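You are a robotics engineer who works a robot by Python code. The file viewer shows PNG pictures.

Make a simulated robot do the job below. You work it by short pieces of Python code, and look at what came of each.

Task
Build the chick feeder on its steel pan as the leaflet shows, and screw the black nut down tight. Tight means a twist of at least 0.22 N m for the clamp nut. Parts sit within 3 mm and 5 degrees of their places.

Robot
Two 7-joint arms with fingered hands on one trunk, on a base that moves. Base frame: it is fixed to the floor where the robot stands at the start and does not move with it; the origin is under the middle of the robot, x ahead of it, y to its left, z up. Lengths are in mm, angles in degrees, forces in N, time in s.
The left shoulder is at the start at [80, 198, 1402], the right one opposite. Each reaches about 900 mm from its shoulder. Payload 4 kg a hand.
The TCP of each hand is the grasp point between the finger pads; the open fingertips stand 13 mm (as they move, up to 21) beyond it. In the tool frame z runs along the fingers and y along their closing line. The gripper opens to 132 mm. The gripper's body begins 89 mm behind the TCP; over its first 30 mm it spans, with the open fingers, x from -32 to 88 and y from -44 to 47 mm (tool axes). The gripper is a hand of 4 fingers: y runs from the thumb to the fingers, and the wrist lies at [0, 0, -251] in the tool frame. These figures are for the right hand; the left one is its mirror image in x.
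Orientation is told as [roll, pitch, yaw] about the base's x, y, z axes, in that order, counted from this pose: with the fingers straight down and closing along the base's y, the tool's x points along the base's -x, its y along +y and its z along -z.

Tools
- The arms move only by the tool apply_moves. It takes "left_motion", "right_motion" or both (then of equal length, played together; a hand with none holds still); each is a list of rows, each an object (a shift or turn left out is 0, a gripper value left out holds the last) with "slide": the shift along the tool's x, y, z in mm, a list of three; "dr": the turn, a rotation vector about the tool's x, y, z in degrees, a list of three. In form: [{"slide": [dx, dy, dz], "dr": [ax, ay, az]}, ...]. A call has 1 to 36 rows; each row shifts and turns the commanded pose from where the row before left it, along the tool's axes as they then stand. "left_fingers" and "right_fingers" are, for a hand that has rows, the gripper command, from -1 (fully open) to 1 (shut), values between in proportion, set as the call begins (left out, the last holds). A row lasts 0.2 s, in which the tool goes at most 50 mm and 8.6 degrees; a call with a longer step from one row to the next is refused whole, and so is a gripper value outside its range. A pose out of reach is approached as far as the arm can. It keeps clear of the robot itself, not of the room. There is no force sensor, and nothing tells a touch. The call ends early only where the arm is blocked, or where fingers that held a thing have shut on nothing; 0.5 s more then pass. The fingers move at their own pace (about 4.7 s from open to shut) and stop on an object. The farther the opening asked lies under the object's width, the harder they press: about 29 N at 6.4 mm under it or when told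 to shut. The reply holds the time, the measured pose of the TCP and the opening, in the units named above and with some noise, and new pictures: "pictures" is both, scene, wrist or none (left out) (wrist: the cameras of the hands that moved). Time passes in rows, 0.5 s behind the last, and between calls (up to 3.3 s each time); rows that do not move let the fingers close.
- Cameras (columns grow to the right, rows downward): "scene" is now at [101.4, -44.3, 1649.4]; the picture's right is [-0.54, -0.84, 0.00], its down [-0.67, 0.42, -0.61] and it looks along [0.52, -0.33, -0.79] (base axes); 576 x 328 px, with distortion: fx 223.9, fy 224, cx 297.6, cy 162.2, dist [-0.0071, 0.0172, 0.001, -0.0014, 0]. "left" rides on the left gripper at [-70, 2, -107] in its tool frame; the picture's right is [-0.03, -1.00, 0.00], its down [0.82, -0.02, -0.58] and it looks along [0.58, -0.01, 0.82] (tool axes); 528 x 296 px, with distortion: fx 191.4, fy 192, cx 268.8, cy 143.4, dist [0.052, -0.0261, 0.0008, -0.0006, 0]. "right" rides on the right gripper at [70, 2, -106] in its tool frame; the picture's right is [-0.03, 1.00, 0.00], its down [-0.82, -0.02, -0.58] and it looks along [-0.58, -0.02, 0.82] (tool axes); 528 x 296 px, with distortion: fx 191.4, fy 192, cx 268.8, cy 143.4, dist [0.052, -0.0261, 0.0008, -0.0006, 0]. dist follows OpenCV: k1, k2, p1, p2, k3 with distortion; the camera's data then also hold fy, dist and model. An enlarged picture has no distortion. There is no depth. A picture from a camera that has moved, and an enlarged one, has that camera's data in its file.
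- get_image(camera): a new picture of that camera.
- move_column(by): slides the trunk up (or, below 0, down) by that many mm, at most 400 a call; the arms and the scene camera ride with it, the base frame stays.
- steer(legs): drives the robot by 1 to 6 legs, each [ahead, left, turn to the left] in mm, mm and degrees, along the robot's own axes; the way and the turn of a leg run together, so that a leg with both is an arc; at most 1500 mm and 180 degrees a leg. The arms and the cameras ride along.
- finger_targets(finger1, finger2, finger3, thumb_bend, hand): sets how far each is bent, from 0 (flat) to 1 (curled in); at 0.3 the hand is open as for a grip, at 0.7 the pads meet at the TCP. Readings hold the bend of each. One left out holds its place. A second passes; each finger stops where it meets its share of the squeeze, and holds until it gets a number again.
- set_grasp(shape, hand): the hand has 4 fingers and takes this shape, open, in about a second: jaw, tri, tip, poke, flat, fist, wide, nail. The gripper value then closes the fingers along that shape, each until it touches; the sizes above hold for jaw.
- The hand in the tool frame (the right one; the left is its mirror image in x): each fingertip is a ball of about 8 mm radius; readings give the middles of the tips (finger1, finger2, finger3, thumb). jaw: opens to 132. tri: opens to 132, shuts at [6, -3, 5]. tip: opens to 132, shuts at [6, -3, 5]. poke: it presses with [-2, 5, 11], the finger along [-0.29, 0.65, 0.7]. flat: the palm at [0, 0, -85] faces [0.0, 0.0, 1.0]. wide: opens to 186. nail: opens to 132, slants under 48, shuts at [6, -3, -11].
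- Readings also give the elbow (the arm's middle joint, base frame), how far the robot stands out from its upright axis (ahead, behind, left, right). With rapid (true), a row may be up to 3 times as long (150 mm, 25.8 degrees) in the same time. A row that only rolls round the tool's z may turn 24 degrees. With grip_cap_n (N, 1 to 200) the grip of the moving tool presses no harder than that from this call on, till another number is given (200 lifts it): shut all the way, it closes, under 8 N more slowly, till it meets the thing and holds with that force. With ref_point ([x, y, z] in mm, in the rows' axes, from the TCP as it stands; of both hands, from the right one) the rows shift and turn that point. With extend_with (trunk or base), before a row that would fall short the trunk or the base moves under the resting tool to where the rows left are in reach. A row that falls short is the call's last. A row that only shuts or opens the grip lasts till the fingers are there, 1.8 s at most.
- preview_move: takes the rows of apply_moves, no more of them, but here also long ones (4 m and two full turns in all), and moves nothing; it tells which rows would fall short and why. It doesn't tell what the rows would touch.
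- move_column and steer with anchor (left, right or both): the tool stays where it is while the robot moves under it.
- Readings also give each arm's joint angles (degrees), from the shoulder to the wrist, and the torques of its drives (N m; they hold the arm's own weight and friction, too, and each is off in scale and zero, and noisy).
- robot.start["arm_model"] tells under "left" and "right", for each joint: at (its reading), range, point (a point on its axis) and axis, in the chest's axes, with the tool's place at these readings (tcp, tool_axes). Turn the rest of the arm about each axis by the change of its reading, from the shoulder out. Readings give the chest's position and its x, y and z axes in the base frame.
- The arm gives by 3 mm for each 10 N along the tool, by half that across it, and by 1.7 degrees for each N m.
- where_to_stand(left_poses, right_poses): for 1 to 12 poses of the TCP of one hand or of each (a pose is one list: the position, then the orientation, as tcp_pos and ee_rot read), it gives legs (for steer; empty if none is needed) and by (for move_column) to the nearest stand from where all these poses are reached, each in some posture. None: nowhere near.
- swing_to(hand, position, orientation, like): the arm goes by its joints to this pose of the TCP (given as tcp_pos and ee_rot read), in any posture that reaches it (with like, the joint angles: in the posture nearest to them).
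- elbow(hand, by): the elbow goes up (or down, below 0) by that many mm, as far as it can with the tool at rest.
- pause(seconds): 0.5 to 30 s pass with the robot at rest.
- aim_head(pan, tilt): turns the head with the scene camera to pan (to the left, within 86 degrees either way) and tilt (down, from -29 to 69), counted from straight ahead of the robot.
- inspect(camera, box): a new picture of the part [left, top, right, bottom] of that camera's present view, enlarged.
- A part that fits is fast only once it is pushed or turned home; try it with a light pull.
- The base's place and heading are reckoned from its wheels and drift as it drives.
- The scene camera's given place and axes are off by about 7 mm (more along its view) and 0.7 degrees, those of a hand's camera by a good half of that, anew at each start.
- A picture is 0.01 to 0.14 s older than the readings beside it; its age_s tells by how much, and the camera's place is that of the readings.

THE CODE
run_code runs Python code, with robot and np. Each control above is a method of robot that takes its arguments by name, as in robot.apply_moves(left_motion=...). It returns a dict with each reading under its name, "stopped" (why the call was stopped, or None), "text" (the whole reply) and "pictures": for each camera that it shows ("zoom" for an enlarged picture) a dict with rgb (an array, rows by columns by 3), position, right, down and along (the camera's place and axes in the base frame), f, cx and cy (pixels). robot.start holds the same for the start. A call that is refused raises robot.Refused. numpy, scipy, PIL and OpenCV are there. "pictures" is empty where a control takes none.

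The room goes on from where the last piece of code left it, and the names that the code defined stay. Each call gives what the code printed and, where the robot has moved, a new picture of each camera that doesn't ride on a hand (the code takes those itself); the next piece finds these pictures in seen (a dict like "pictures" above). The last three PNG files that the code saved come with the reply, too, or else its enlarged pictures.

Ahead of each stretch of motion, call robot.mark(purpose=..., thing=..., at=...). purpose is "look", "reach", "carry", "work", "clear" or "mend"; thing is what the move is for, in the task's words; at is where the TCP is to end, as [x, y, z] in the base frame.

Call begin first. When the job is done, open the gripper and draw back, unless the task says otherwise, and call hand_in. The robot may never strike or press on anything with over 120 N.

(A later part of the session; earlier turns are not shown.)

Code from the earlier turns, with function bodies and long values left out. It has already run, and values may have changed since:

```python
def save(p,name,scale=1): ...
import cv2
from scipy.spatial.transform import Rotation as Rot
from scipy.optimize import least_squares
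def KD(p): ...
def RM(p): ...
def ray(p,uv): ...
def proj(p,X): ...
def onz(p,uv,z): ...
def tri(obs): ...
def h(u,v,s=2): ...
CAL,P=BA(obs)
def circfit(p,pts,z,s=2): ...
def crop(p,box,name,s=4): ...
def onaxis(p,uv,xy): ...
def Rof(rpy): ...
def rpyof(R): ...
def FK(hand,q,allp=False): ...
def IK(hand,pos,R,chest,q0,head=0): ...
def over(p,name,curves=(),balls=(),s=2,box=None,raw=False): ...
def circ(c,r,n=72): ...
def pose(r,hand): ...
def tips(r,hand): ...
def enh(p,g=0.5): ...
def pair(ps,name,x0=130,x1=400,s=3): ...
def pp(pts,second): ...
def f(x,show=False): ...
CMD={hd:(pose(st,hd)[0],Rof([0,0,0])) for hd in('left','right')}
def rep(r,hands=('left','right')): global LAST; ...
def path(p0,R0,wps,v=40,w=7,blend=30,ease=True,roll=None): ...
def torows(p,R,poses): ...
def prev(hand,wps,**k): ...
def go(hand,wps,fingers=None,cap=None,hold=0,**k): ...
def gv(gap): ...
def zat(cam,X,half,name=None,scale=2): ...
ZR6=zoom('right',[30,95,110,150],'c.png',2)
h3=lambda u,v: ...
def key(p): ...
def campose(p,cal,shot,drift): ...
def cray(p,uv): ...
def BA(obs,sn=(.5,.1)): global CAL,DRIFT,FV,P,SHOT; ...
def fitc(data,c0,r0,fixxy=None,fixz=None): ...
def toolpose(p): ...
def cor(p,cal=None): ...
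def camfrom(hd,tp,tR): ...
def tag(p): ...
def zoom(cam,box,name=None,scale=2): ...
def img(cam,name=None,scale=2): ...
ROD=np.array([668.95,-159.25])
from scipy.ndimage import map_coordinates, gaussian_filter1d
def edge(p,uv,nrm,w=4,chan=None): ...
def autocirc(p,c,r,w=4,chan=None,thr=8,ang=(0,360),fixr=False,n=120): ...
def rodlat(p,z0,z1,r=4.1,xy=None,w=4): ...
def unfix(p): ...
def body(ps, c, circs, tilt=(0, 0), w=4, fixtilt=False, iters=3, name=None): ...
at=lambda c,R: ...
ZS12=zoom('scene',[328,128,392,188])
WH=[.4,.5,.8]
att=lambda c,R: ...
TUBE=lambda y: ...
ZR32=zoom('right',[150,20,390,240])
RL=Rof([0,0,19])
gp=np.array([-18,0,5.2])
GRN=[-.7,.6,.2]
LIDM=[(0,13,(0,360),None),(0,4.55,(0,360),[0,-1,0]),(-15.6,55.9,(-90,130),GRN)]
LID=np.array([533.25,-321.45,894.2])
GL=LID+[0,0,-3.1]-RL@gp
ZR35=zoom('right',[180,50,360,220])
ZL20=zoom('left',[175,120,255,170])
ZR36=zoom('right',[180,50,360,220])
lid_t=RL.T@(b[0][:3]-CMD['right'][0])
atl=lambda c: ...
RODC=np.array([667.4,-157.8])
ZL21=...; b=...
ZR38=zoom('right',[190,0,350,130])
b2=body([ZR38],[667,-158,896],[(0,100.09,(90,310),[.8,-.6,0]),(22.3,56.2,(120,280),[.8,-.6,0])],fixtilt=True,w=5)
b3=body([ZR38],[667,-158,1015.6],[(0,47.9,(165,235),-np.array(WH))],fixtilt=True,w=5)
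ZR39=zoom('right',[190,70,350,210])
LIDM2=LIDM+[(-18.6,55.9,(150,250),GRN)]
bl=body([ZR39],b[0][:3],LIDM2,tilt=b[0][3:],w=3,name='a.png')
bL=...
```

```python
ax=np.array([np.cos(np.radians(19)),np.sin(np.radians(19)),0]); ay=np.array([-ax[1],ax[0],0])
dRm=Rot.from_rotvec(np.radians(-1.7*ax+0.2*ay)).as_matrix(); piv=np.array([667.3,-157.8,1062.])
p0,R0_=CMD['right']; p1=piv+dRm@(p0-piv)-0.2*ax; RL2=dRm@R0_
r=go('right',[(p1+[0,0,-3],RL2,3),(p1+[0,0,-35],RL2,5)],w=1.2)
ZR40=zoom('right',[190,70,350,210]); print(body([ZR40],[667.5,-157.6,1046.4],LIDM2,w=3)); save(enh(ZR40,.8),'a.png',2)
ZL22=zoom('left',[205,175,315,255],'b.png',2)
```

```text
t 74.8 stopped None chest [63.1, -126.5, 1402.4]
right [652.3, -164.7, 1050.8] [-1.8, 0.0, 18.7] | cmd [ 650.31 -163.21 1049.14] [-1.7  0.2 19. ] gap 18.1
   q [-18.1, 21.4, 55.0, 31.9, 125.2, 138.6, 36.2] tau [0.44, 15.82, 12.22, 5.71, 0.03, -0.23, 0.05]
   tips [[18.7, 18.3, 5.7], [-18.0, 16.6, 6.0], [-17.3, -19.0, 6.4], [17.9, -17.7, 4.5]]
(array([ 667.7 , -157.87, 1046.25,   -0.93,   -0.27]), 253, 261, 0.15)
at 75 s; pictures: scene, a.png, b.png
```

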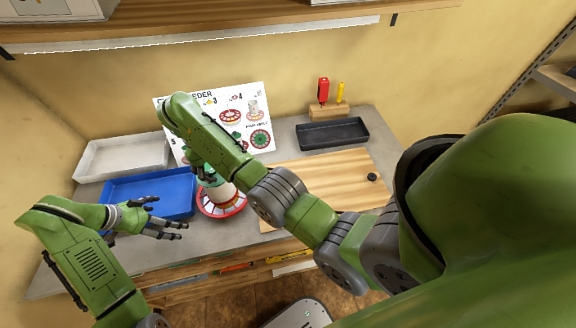

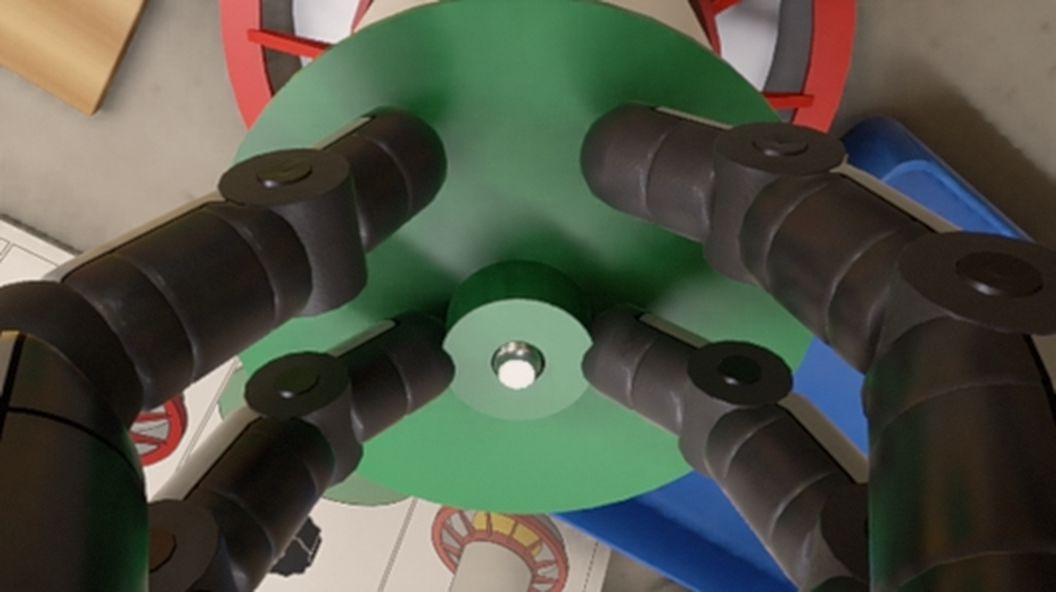

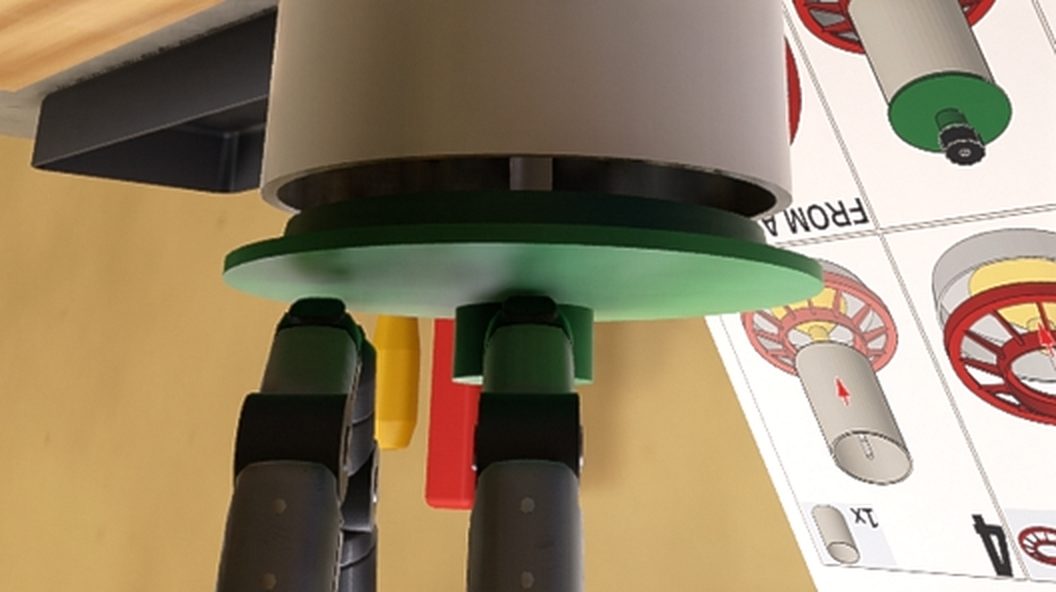

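```python
dRm=Rot.from_rotvec(np.radians(0.9*ax)).as_matrix(); piv=np.array([667.5,-157.8,1038.])
p0,R0_=CMD['right']; p1=piv+dRm@(p0-piv); RL3=dRm@R0_
r=go('right',[(p1+[0,0,-14],RL3,4)])
ZR41=zoom('right',[190,70,350,210]); print(body([ZR41],[667.5,-157.6,1032.6],LIDM2,w=3)); save(enh(ZR41,.8),'a.png',2)
ZL23=zoom('left',[205,175,315,255],'b.png',2)
```

```text
t 76.2 stopped None chest [62.3, -127.2, 1402.3]
right [653.0, -163.3, 1036.1] [-1.1, -0.1, 18.6] | cmd [ 650.37 -163.38 1035.14] [-0.8  0.2 19. ] gap 18.9
   q [-17.8, 21.5, 52.3, 33.3, 127.5, 136.4, 37.7] tau [0.61, 14.44, 10.88, 4.67, 0.15, -0.09, 0.06]
   tips [[18.7, 18.3, 5.7], [-18.2, 17.6, 4.9], [-17.7, -17.5, 4.2], [17.9, -17.7, 4.5]]
(array([ 667.82, -157.82, 1032.8 ,    0.26,    0.39]), 235, 247, 0.17)
at 76 s; pictures: scene, a.png, b.png
```

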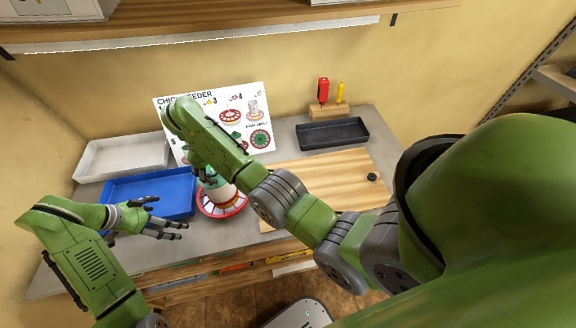

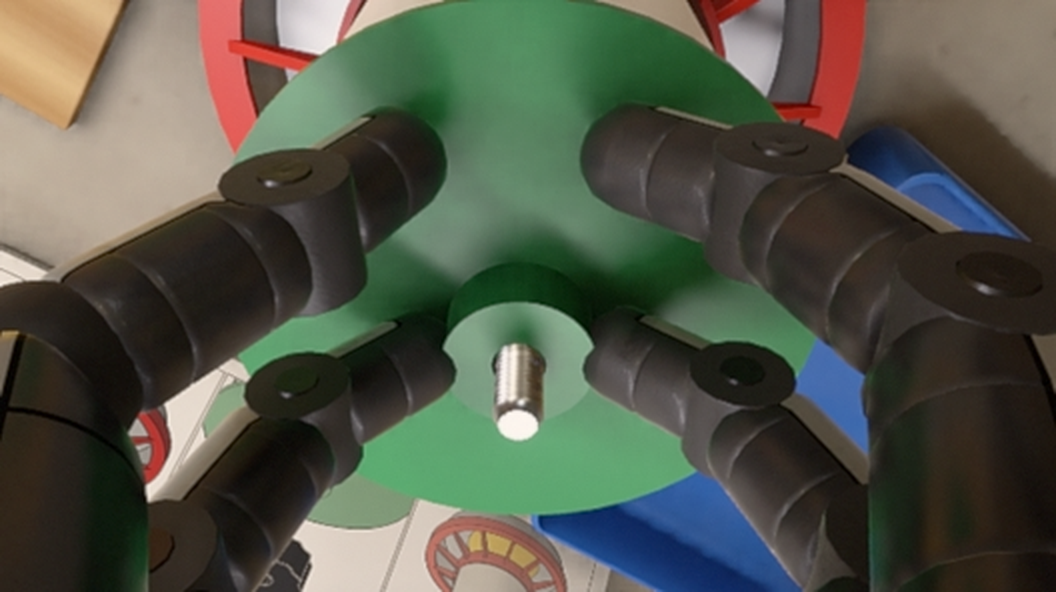

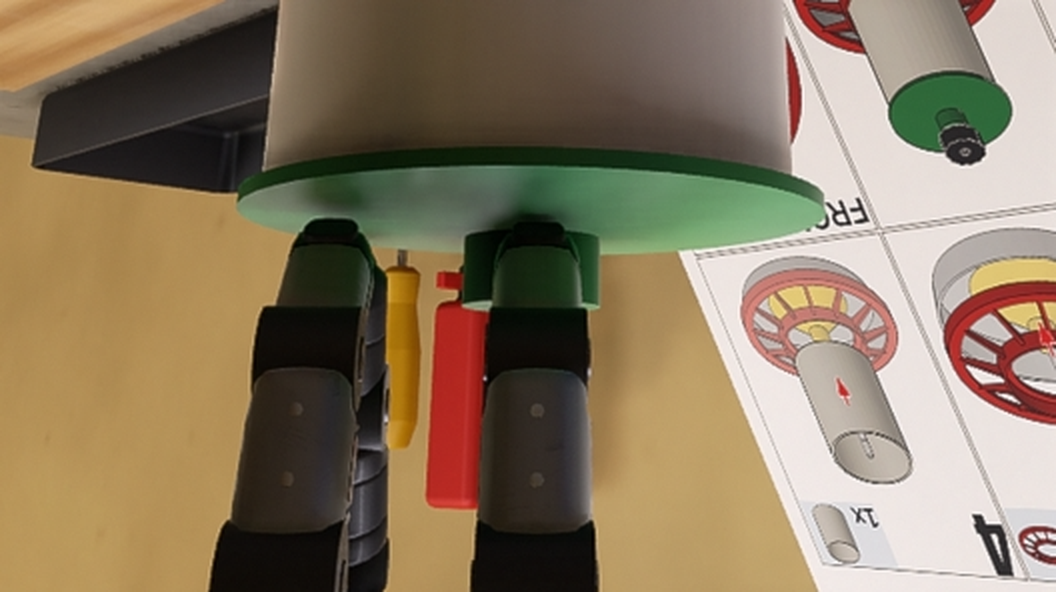

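```python
NUT=P['nut'].copy()
X=onz(cor(ZR6),[h(*q) for q in [(325,186),(274,222),(274,285),(325,365),(420,433),(520,469),(602,471),(655,437),(661,378),(620,305),(528,228),(415,186)]],NUT[2])[:,:2]
c=X.mean(0); a_=np.arctan2(*(X-c).T[::-1]); ph=np.degrees(np.angle(np.exp(12j*a_).mean()))/12; print(c,np.linalg.norm(X-c,axis=1),ph, onz(cor(unfix(ZS12)),h(708,519),NUT[2]))
yN=60+ph; RN=Rof([0,0,yN])
p0=CMD['right'][0].copy()
wps=[(p0+[0,0,42],RL,16),(np.array([560,-400,1050.]),Rof([0,0,38]),42),(np.array([430,-685,965.]),RN,42),(np.array([*NUT[:2],918.]),RN,20)]
print(robot.preview_move(right_motion=torows(*CMD['right'],[(w[0],w[1]) for w in wps]+[(np.array([*NUT[:2],886.]),RN),(np.array([*NUT[:2],920.]),RN),(np.array([580,-350,1085.]),Rof([0,0,140])),(np.array([*RODC,1085.]),Rof([0,0,199])),(np.array([*RODC,1060.]),Rof([0,0,199]))]))['text'])
```

```text
[ 423.08 -699.66] [18.53 18.72 18.69 18.95 18.68 18.58 18.69 18.7  18.72 18.76 18.95 18.55] 11.484630191163426 [ 422.88 -698.9   889.44]
every row is in reach
right fingertips at the last pose, as now bent (base frame): [[692.0, -170.0, 1055.0], [658.0, -180.0, 1055.0], [647.0, -147.0, 1055.0], [681.0, -136.0, 1055.0]]
at 76 s; pictures: scene
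```

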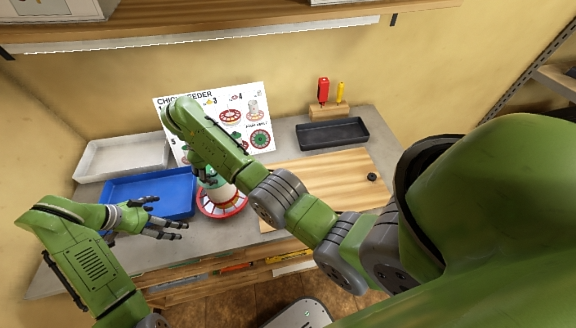

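```python
robot.mark(purpose='clear',thing='green lid',at=list(wps[0][0]))
r=go('right',[],fingers=gv(40),hold=2)
assert min(abs(t[1]) for t in r['right_fingertips'])>23
robot.mark(purpose='reach',thing='black nut',at=[*NUT[:2],887])
r=go('right',wps)
ZR42=zoom('right',[205,70,335,180]); 
NUTM=[(0,4.0,(0,360),None),(0,18.1,(yN-80,yN+80),[-.7,-.5,-.2])]
bn=body([ZR42],NUT+[0,0,1],NUTM,fixtilt=True,w=8,name='a.png'); print(bn); t=toolpose(ZR42); print(t[0],rpyof(t[1]))
ZL24=zoom('left',[215,185,310,245],'b.png',3)
ZS15=zoom('scene',[190,160,260,226],'c.png')
```

```text
t 77.4 stopped None chest [62.7, -127.2, 1402.2]
right [653.6, -163.5, 1036.6] [-1.1, 0.0, 18.6] | cmd [ 650.37 -163.38 1035.14] [-0.8  0.2 19. ] gap 38.8
   q [-17.8, 21.5, 52.3, 33.3, 127.5, 136.4, 37.7] tau [0.42, 14.7, 11.83, 4.97, 0.1, -0.04, 0.02]
   tips [[17.2, 28.3, 5.2], [-18.0, 27.7, 5.5], [-18.2, -26.8, 5.2], [18.0, -27.9, 5.5]]
t 82.8 stopped None chest [60.8, -128.4, 1400.8]
right [421.9, -698.8, 917.5] [0.0, -0.2, 71.0] | cmd [ 423.1  -699.82  918.  ] [ 0.    0.   71.48] gap 39.0
   q [53.3, -1.8, 63.9, 31.9, 141.9, 115.2, -72.4] tau [0.13, 11.25, 12.0, 5.42, 0.05, -0.1, 0.07]
   tips [[17.2, 28.3, 5.2], [-17.4, 27.7, 7.0], [-18.1, -28.3, 4.8], [18.0, -27.9, 5.5]]
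(array([ 422.83, -699.75,  891.95,    0.  ,    0.  ]), 159, 197, 0.21)
[ 422.37 -699.05  918.72] [ 0.02 -0.26 71.12]
at 83 s; pictures: scene, a.png, b.png, c.png
```

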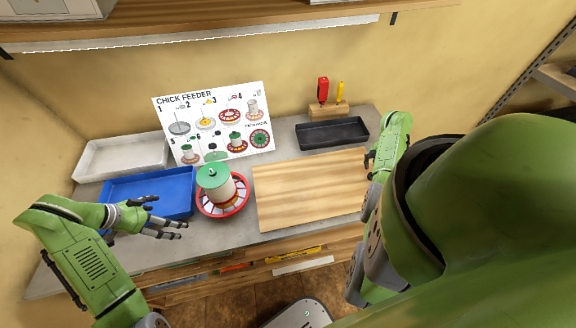

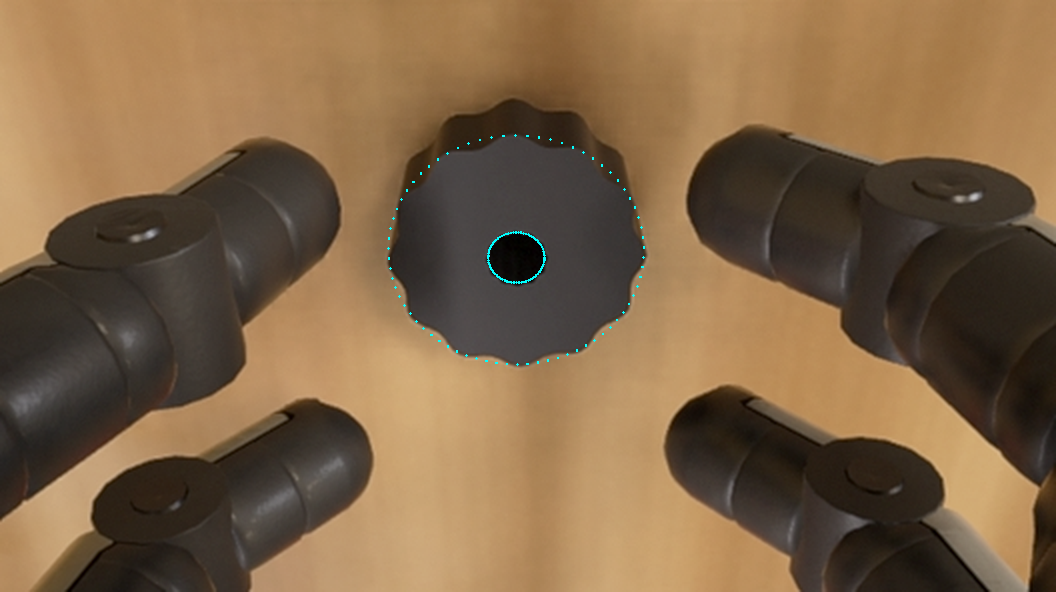

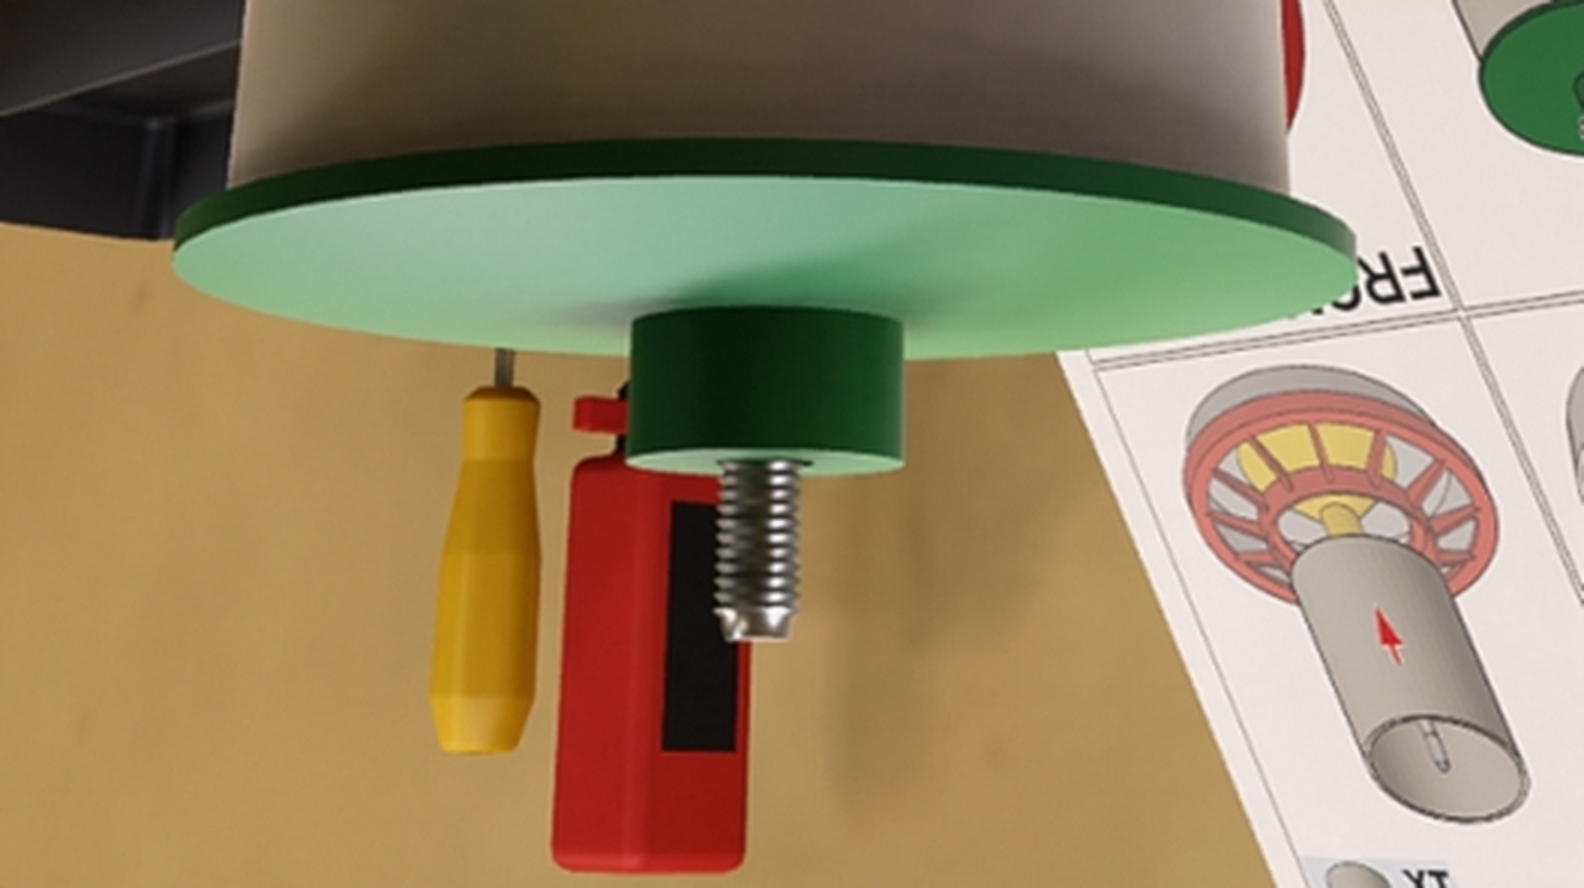

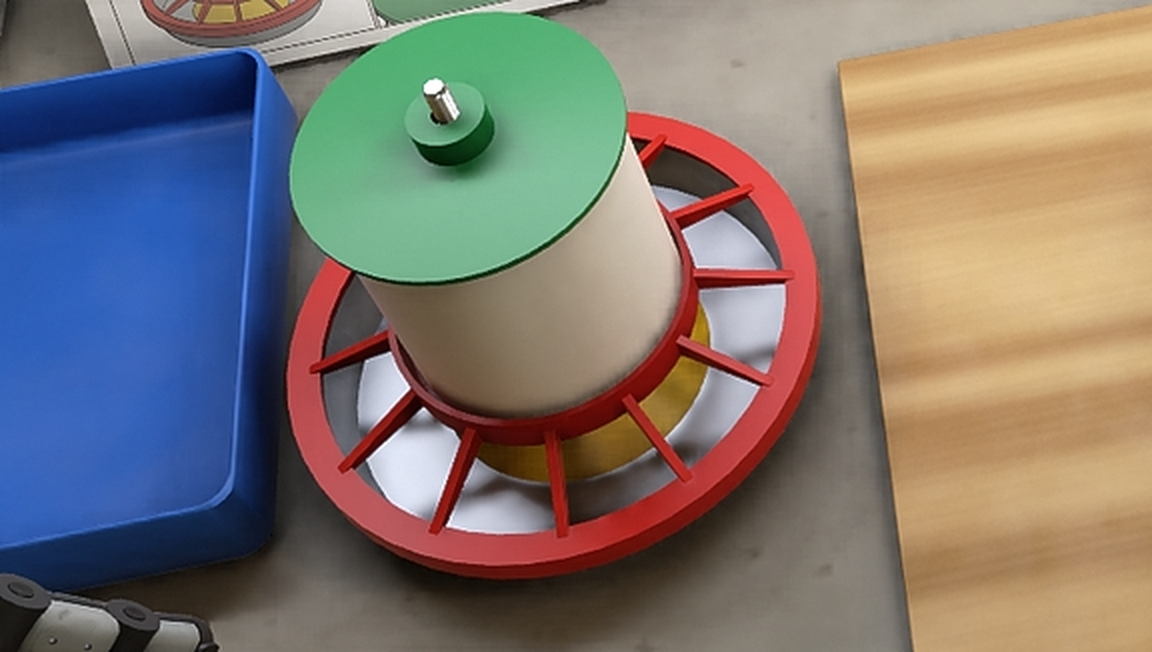

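```python
N0=onz(cor(ZR42),h(516.5,258),889.3); print(N0)
GN=N0+[0,0,-7.3+5.2]
r=go('right',[(GN,None,11)])
ZR43=zoom('right',[205,90,335,200]); save(enh(ZR43,.7),'a.png',2); print(autocirc(ZR43,N0,4.1,w=5))
c=autocirc(ZR43,N0,4.1,w=5)[0]
if np.linalg.norm(c-N0)<1.5:
    r=go('right',[],fingers=gv(12.5),cap=22,hold=2)
    ZR44=zoom('right',[205,90,335,200]); save(enh(ZR44,.7),'b.png',2); print(autocirc(ZR44,N0,4.1,w=5))
```

```text
[ 423.29 -698.45  889.3 ]
t 84.3 stopped None chest [60.8, -128.4, 1400.8]
right [424.0, -696.4, 886.6] [0.0, -0.2, 71.0] | cmd [ 423.29 -698.45  887.2 ] [ 0.    0.   71.48] gap 39.0
   q [53.0, -0.2, 58.5, 32.0, 144.7, 110.0, -69.5] tau [0.38, 11.94, 11.48, 5.51, 0.14, -0.22, 0.09]
   tips [[17.2, 28.3, 5.2], [-17.4, 27.7, 7.0], [-18.1, -28.3, 4.8], [18.0, -27.9, 5.5]]
(array([ 422.31, -699.17,  889.3 ]), 4.29, 120, 0.1)
t 85.8 stopped None chest [60.9, -128.5, 1400.8]
right [424.1, -696.7, 886.4] [0.0, -0.2, 71.0] | cmd [ 423.29 -698.45  887.2 ] [ 0.    0.   71.48] gap 15.0
   q [53.0, -0.2, 58.5, 32.0, 144.7, 110.0, -69.4] tau [0.45, 11.96, 11.9, 5.42, 0.05, -0.12, 0.04]
   tips [[17.9, 15.5, 4.0], [-17.7, 13.1, 3.6], [-18.7, -13.6, 4.4], [18.5, -12.6, 3.9]]
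(array([ 423.74, -697.61,  889.3 ]), 4.33, 120, 0.11)
at 86 s; pictures: scene, a.png, b.png
```

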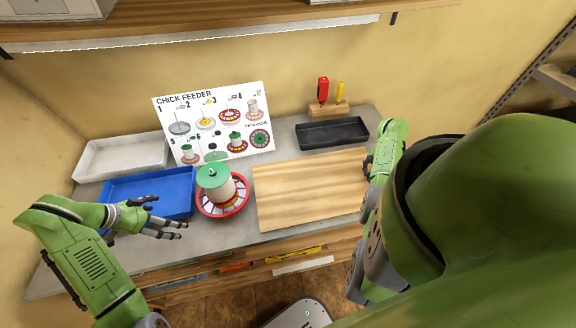

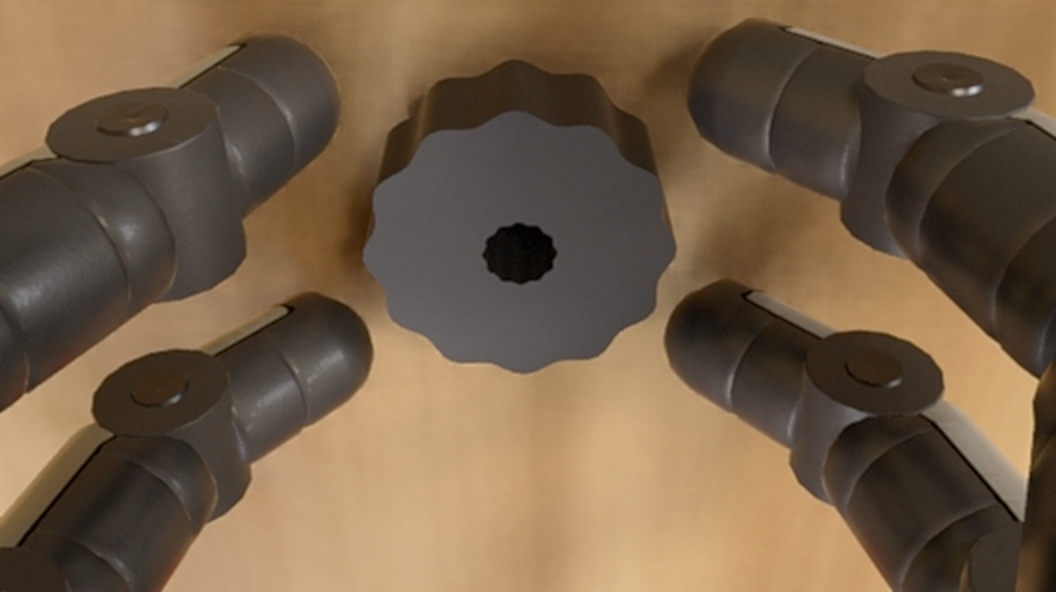

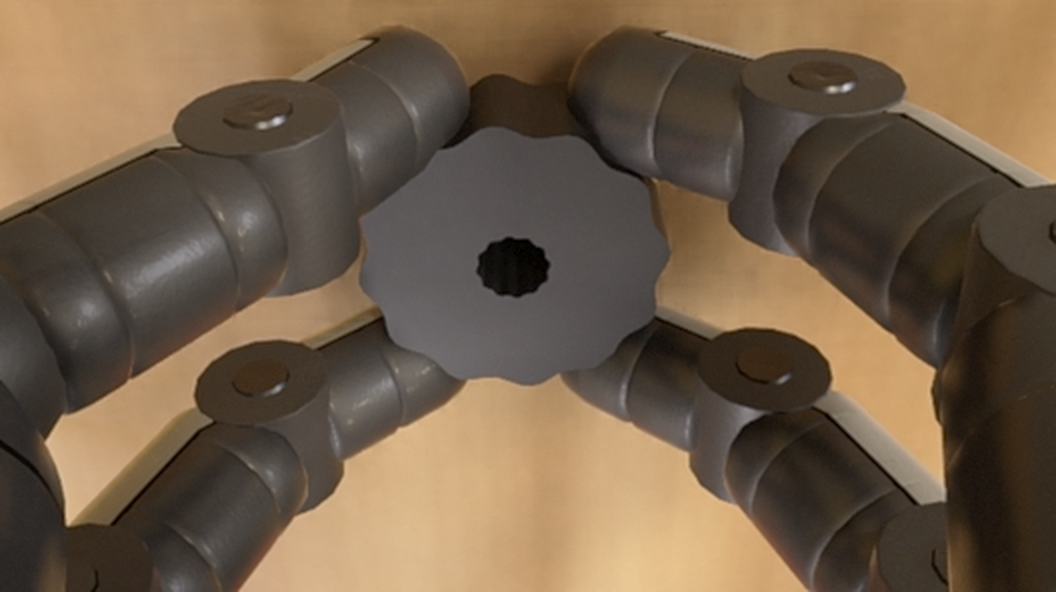

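```python
RS=Rof([0,0,199])
robot.mark(purpose='carry',thing='black nut',at=[*RODC,1067])
wps=[(GN+[0,0,25],None,14),(np.array([575,-365,1080.]),Rof([0,0,152]),40),(np.array([RODC[0]-4,RODC[1]-8,1090.]),RS,36),(np.array([*RODC,1074.5]),RS,10)]
r=go('right',wps,w=7.5)
ZR45=zoom('right',[205,90,335,200]); save(enh(ZR45,.7),'a.png',2); print(autocirc(ZR45,[*RODC,1076.6],4.3,w=6))
ZR46=zoom('right',[150,0,390,220]); print(body([ZR46],[*RODC,1033],[(-15.6,55.9,(0,360),GRN)],fixtilt=True,w=5,name='b.png'))
ZL25=zoom('left',[220,220,305,275]); save(enh(ZL25,.6),'c.png',3)
```

```text
t 91.6 stopped None chest [64.2, -126.5, 1399.6]
right [669.2, -157.6, 1074.7] [0.0, -0.1, -161.6] | cmd [ 667.4 -157.8 1074.5] [   0.    0. -161.] gap 14.8
   q [-17.3, 27.9, 58.1, 20.4, 129.6, 135.1, -141.5] tau [1.01, 16.02, 11.87, 5.64, 0.02, -0.04, 0.0]
   tips [[18.2, 12.2, 2.2], [-18.4, 11.5, 4.3], [-18.7, -15.0, 5.1], [20.2, -10.7, 3.3]]
(array([ 665.16, -156.87, 1076.6 ]), 4.31, 120, 0.12)
(array([ 667.86, -157.47, 1034.03,    0.  ,    0.  ]), 58, 59, 0.18)
at 92 s; pictures: scene, a.png, b.png, c.png
```

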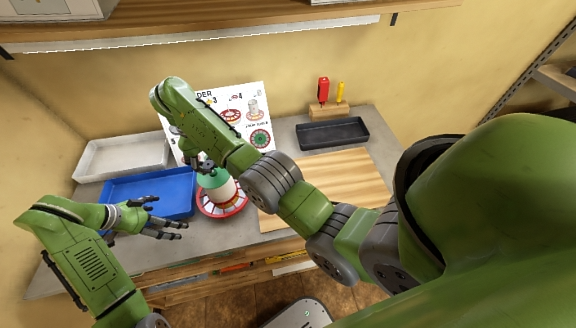

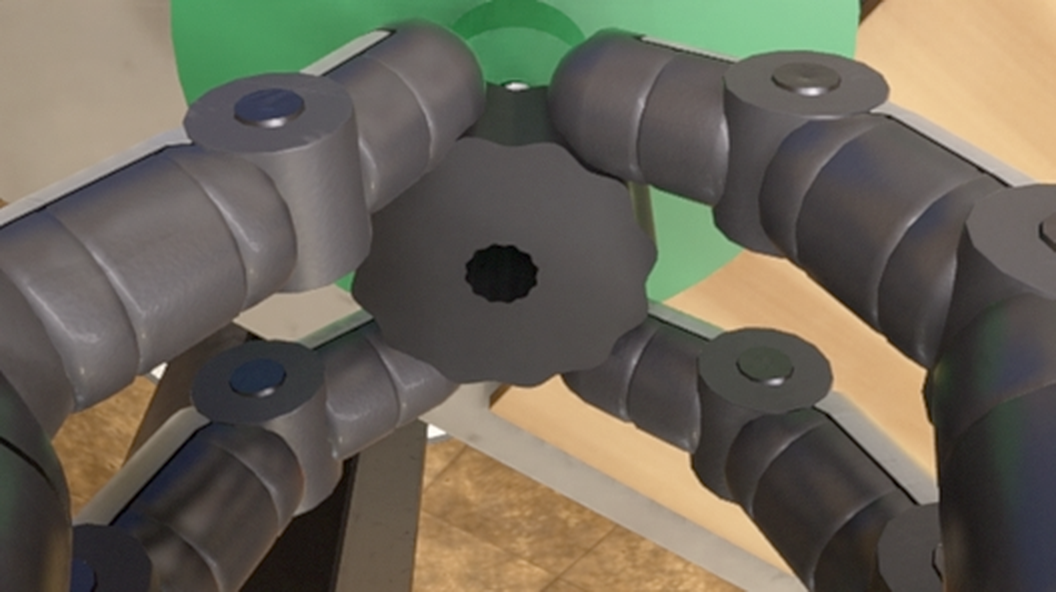

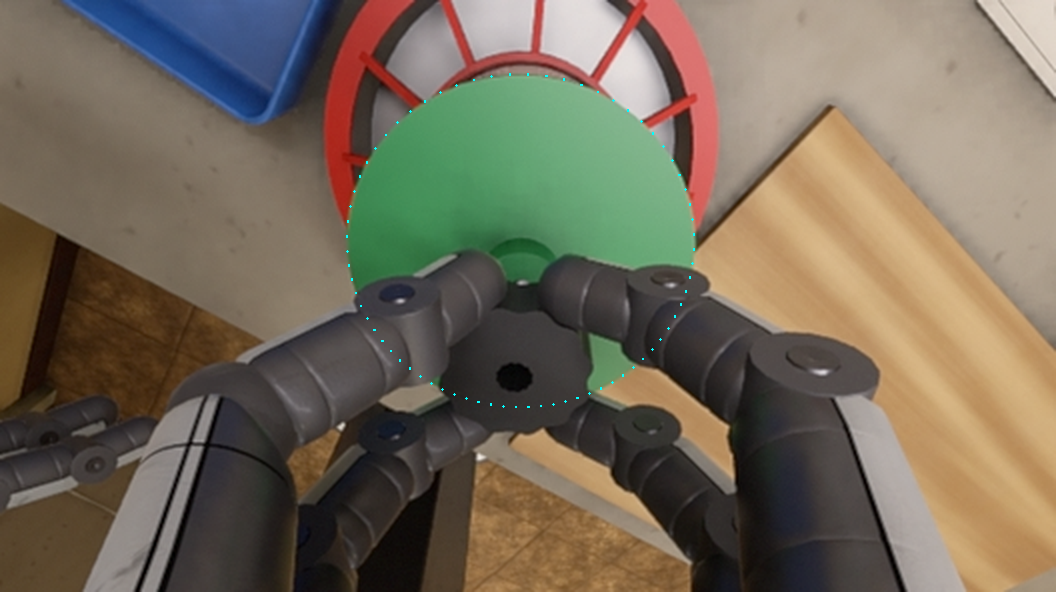

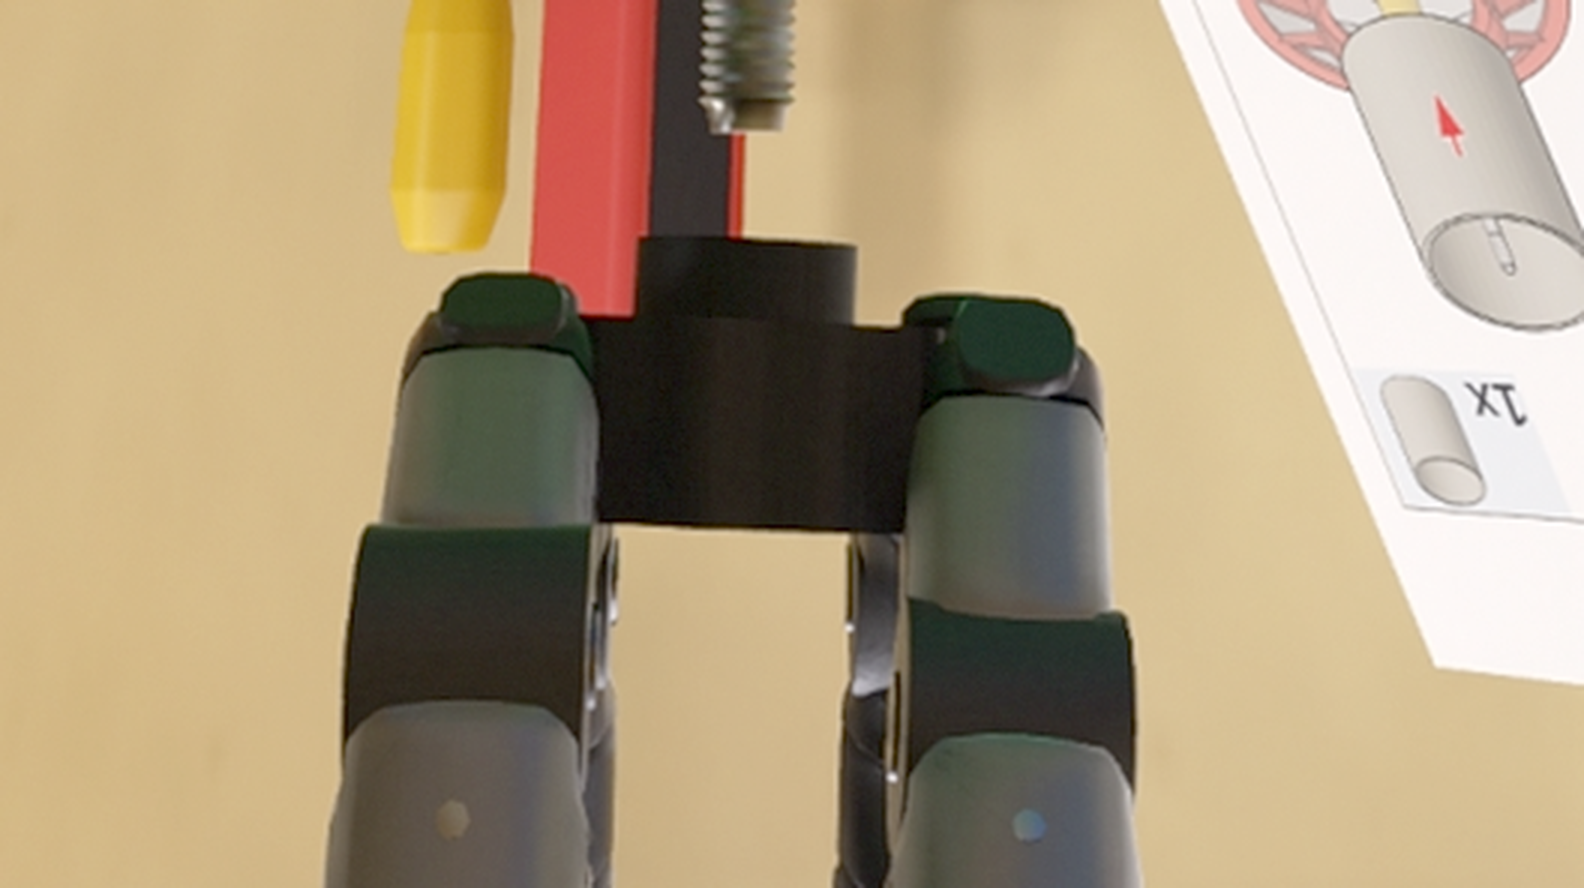

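```python
ZR47=zoom('right',[225,98,305,168]); save(enh(ZR47,.55),'a.png',3)
ZL26=zoom('left',[236,222,284,254]); save(enh(ZL26,.4),'b.png',3)
ZS16=zoom('scene',[185,150,235,185]); save(enh(ZS16,.6),'c.png',2)
```

```text
at 92 s; pictures: a.png, b.png, c.png
```

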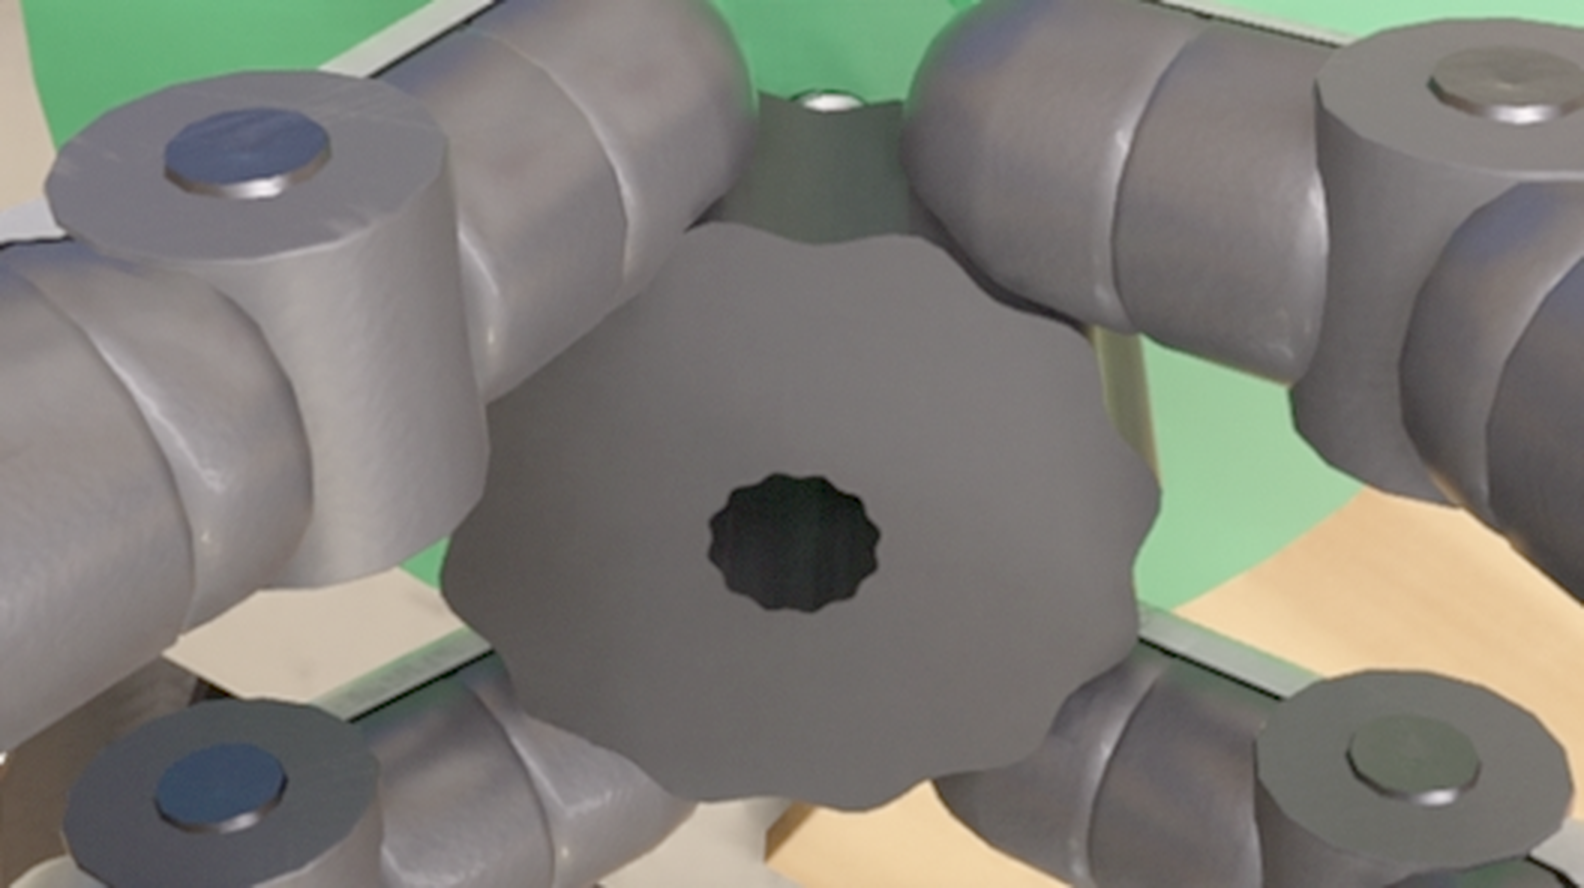

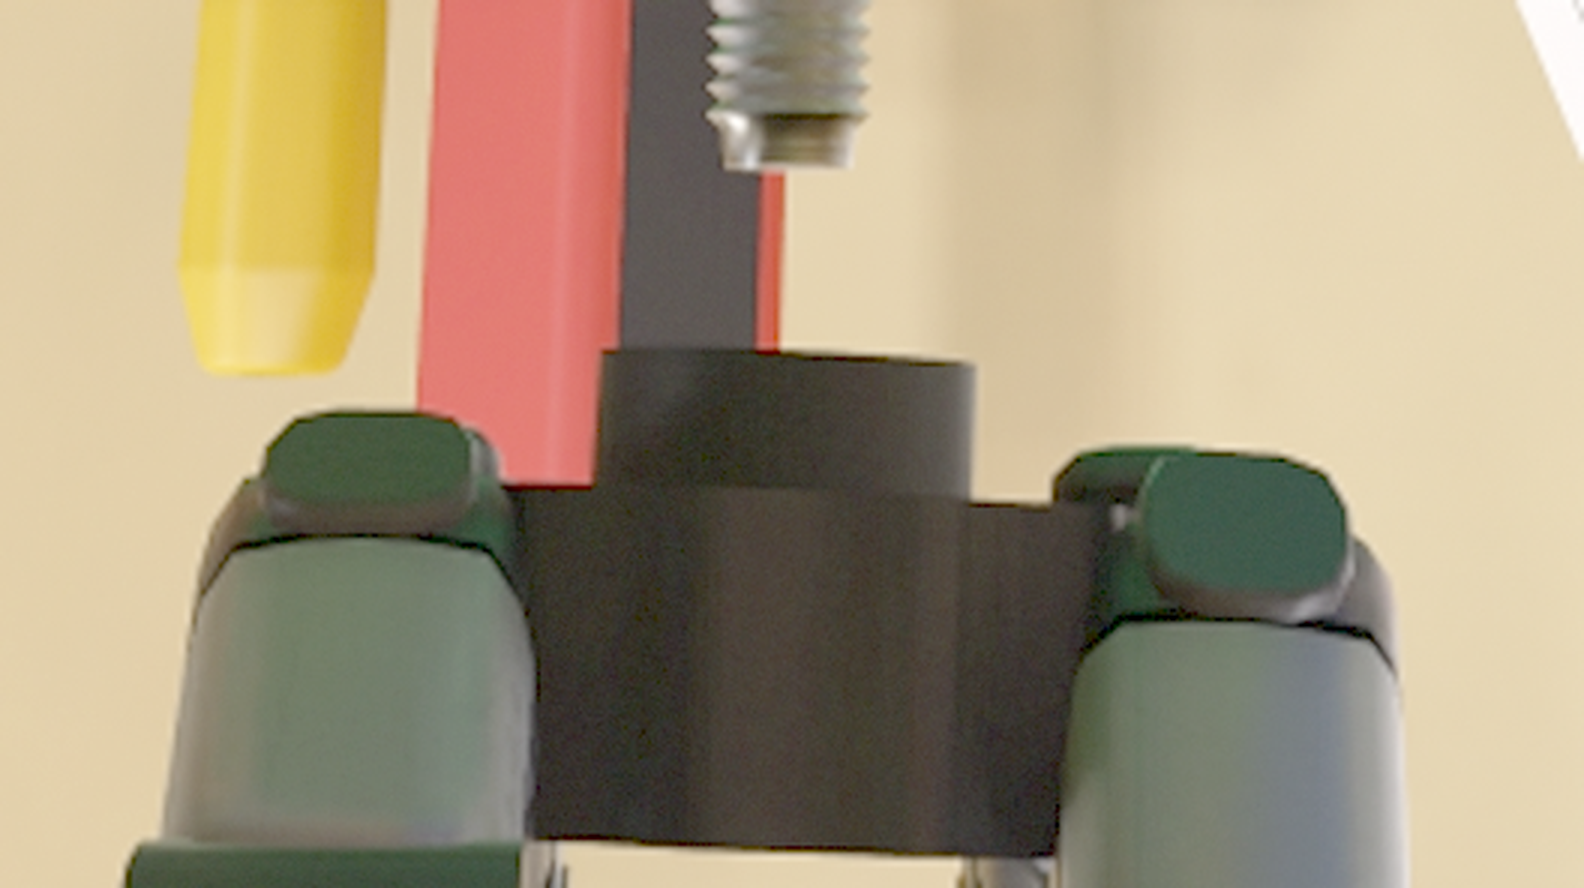

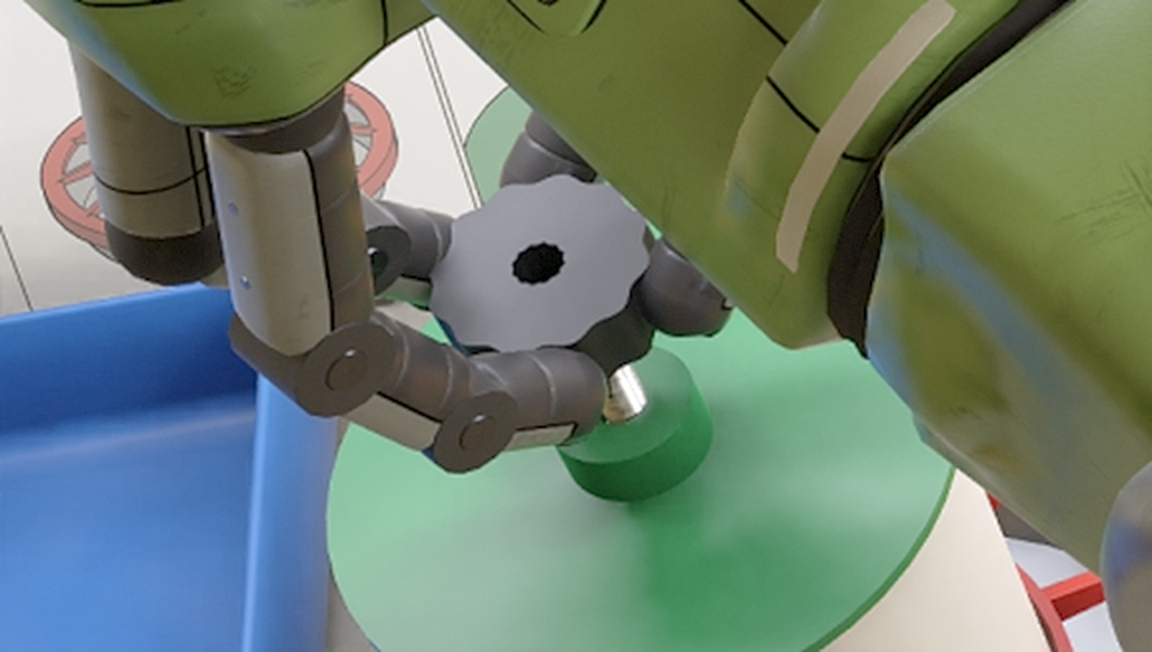

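```python
def nutpts(x,t,dz=0,scale=1):
    r=scale*(17.95+0.72*np.cos(12*(t-np.radians(x[5])))); return x[:3]+np.c_[r*np.cos(t),r*np.sin(t),dz+0*t]@Rot.from_rotvec(np.radians([x[3],x[4],0])).as_matrix().T
def nutfit(p,x0,name=None,fixtilt=False,w=5):
    q=cor(p); pe=enh(p,.55); t=np.radians(np.arange(0,360,2.)); x=np.array(x0,float)
    # phase search
    I=cv2.GaussianBlur(np.asarray(pe['rgb']).astype(np.float32),(0,0),1.2); Gm=np.sqrt((cv2.Sobel(I,-1,1,0)**2+cv2.Sobel(I,-1,0,1)**2).sum(2)); Gm=np.minimum(Gm,60)
    sc=[map_coordinates(Gm,proj(q,nutpts(np.r_[x[:5],a],t)).T[::-1],order=1).sum() for a in range(30)]; x[5]=np.argmax(sc)
    for it in range(5):
        uv=proj(q,nutpts(x,t)); tg=proj(q,nutpts(x,t+.002))-uv; N=np.c_[tg[:,1],-tg[:,0]]; N/=np.linalg.norm(N,axis=1)[:,None]
        E=[edge(pe,a,b,w if it<2 else 2.5) for a,b in zip(uv,N)]; ok=np.array([e is not None and g>3 for e,g in E]); pts=np.array([e for (e,g),o in zip(E,ok) if o])
        def f(y): return np.r_[((proj(q,nutpts(y,t[ok]))-pts)*N[ok]).sum(1),(y[3:5]-np.array(x0[3:5]))*(100 if fixtilt else 0)]
        s=least_squares(f,x,loss='soft_l1' if it<2 else 'cauchy',f_scale=.5); x=s.x
    if name: over(pe,name,[nutpts(x,t),nutpts(x,t,-14.5)],s=2)
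    return x,int((abs(s.fun)<.7).sum())
c=autocirc(ZR47,[665.2,-156.9,1077.6],4.3,w=8)[0]; print(c)
print(nutfit(ZR43,[422.31,-699.17,889.3,0,0,11]))
print(nutfit(ZR44,[423.74,-697.61,889.3,0,0,11]))
nf=nutfit(ZR47,[*c,0,0,0],'a.png'); print(nf)
print(nutfit(ZR45,[*c,0,0,0]))
print('rod',onaxis(ZR47,h3(829,100),RODC))
print('left: tip',onaxis(ZL26,h3(787,170),ROD),'boss',onaxis(ZL26,h3(789,358),ROD),'body',onaxis(ZL26,h3(783,494),ROD),'rod',onaxis(ZL26,h3(790,10),ROD))
print('scene: nut',onaxis(ZS16,h(539,263),ROD),'rod',onaxis(ZS16,h(625,404),ROD))
```

```text
[ 665.78 -156.75 1077.6 ]
(array([ 422.11, -699.76,  890.16,   -0.71,   -0.02,   11.54]), 174)
(array([ 423.26, -698.88,  891.27,   -0.53,    0.32,   16.87]), 148)
(array([ 666.51, -156.56, 1078.67,   -1.09,   -2.51,   28.42]), 138)
(array([ 666.44, -156.58, 1078.46,   -0.98,   -2.42,   28.28]), 135)
rod [ 667.48 -158.07 1025.81]
left: tip [ 670.38 -158.75 1049.83] boss [ 670.68 -158.65 1058.02] body [ 670.56 -158.69 1063.81] rod [ 670.34 -158.77 1042.68]
scene: nut [ 668.97 -160.   1078.27] rod [ 668.99 -161.7  1035.08]
at 92 s; pictures: a.png
```

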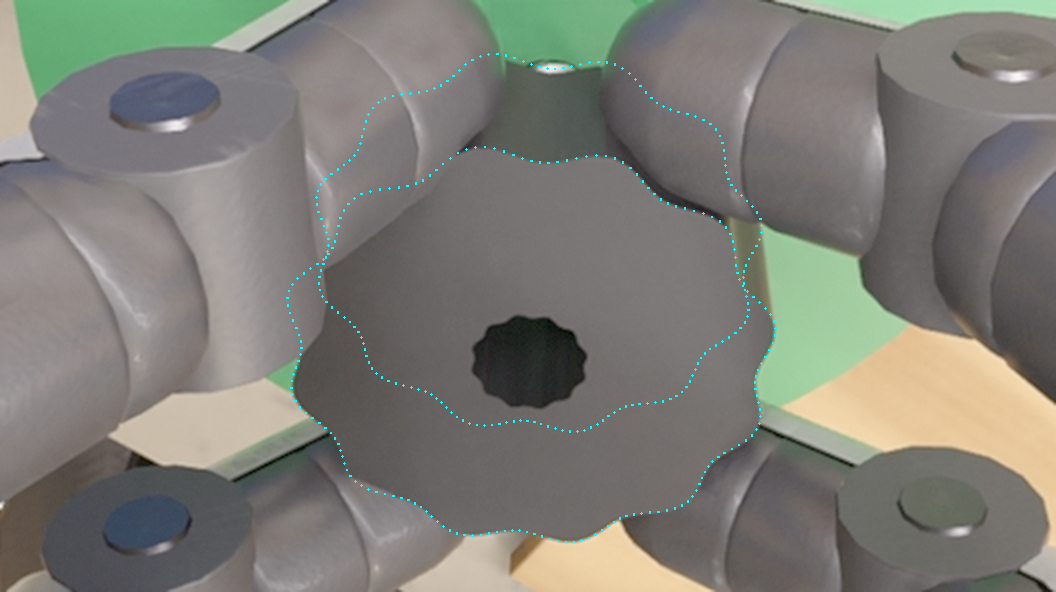

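```python
dRm=Rot.from_rotvec(np.radians(2.1*ax+1.25*ay)).as_matrix(); piv=np.array([667.5,-157.1,1058.3])
p0,R0_=CMD['right']; p1=piv+dRm@(p0-piv)-0.3*ax-0.9*ay; RS2=dRm@R0_
AXIS=(piv-0.3*ax-0.9*ay)[:2]; print(AXIS)
r=go('right',[(p1+[0,0,-5],RS2,3),(p1+[0,0,-11.7],RS2,2)],w=1.3)
def nutview(tagn=''):
    global ZLn,ZRn
    ZLn=zoom('left',[225,208,295,254]); save(enh(ZLn,.45),'b.png',2)
    ZRn=zoom('right',[215,90,315,175]); save(enh(ZRn,.55),'a.png',2)
nutview()
c=autocirc(ZRn,[*AXIS,1066.9],4.3,w=8)[0]; print(nutfit(ZRn,[*c,0,0,0]))
```

```text
[ 667.51 -158.05]
t 93.7 stopped None chest [64.2, -126.5, 1399.6]
right [669.9, -161.2, 1063.2] [-2.2, -1.0, -161.4] | cmd [ 667.94 -159.19 1062.77] [  -2.1    -1.25 -160.98] gap 14.0
   q [-16.1, 29.0, 55.2, 20.6, 132.6, 134.0, -141.4] tau [0.33, 16.88, 11.85, 5.54, 0.13, -0.08, 0.02]
   tips [[18.2, 12.2, 2.2], [-18.2, 13.1, 4.6], [-18.7, -15.0, 5.1], [20.1, -10.8, 4.0]]
(array([ 667.12, -157.88, 1066.6 ,    0.24,   -0.25,   28.5 ]), 141)
at 94 s; pictures: scene, b.png, a.png
```

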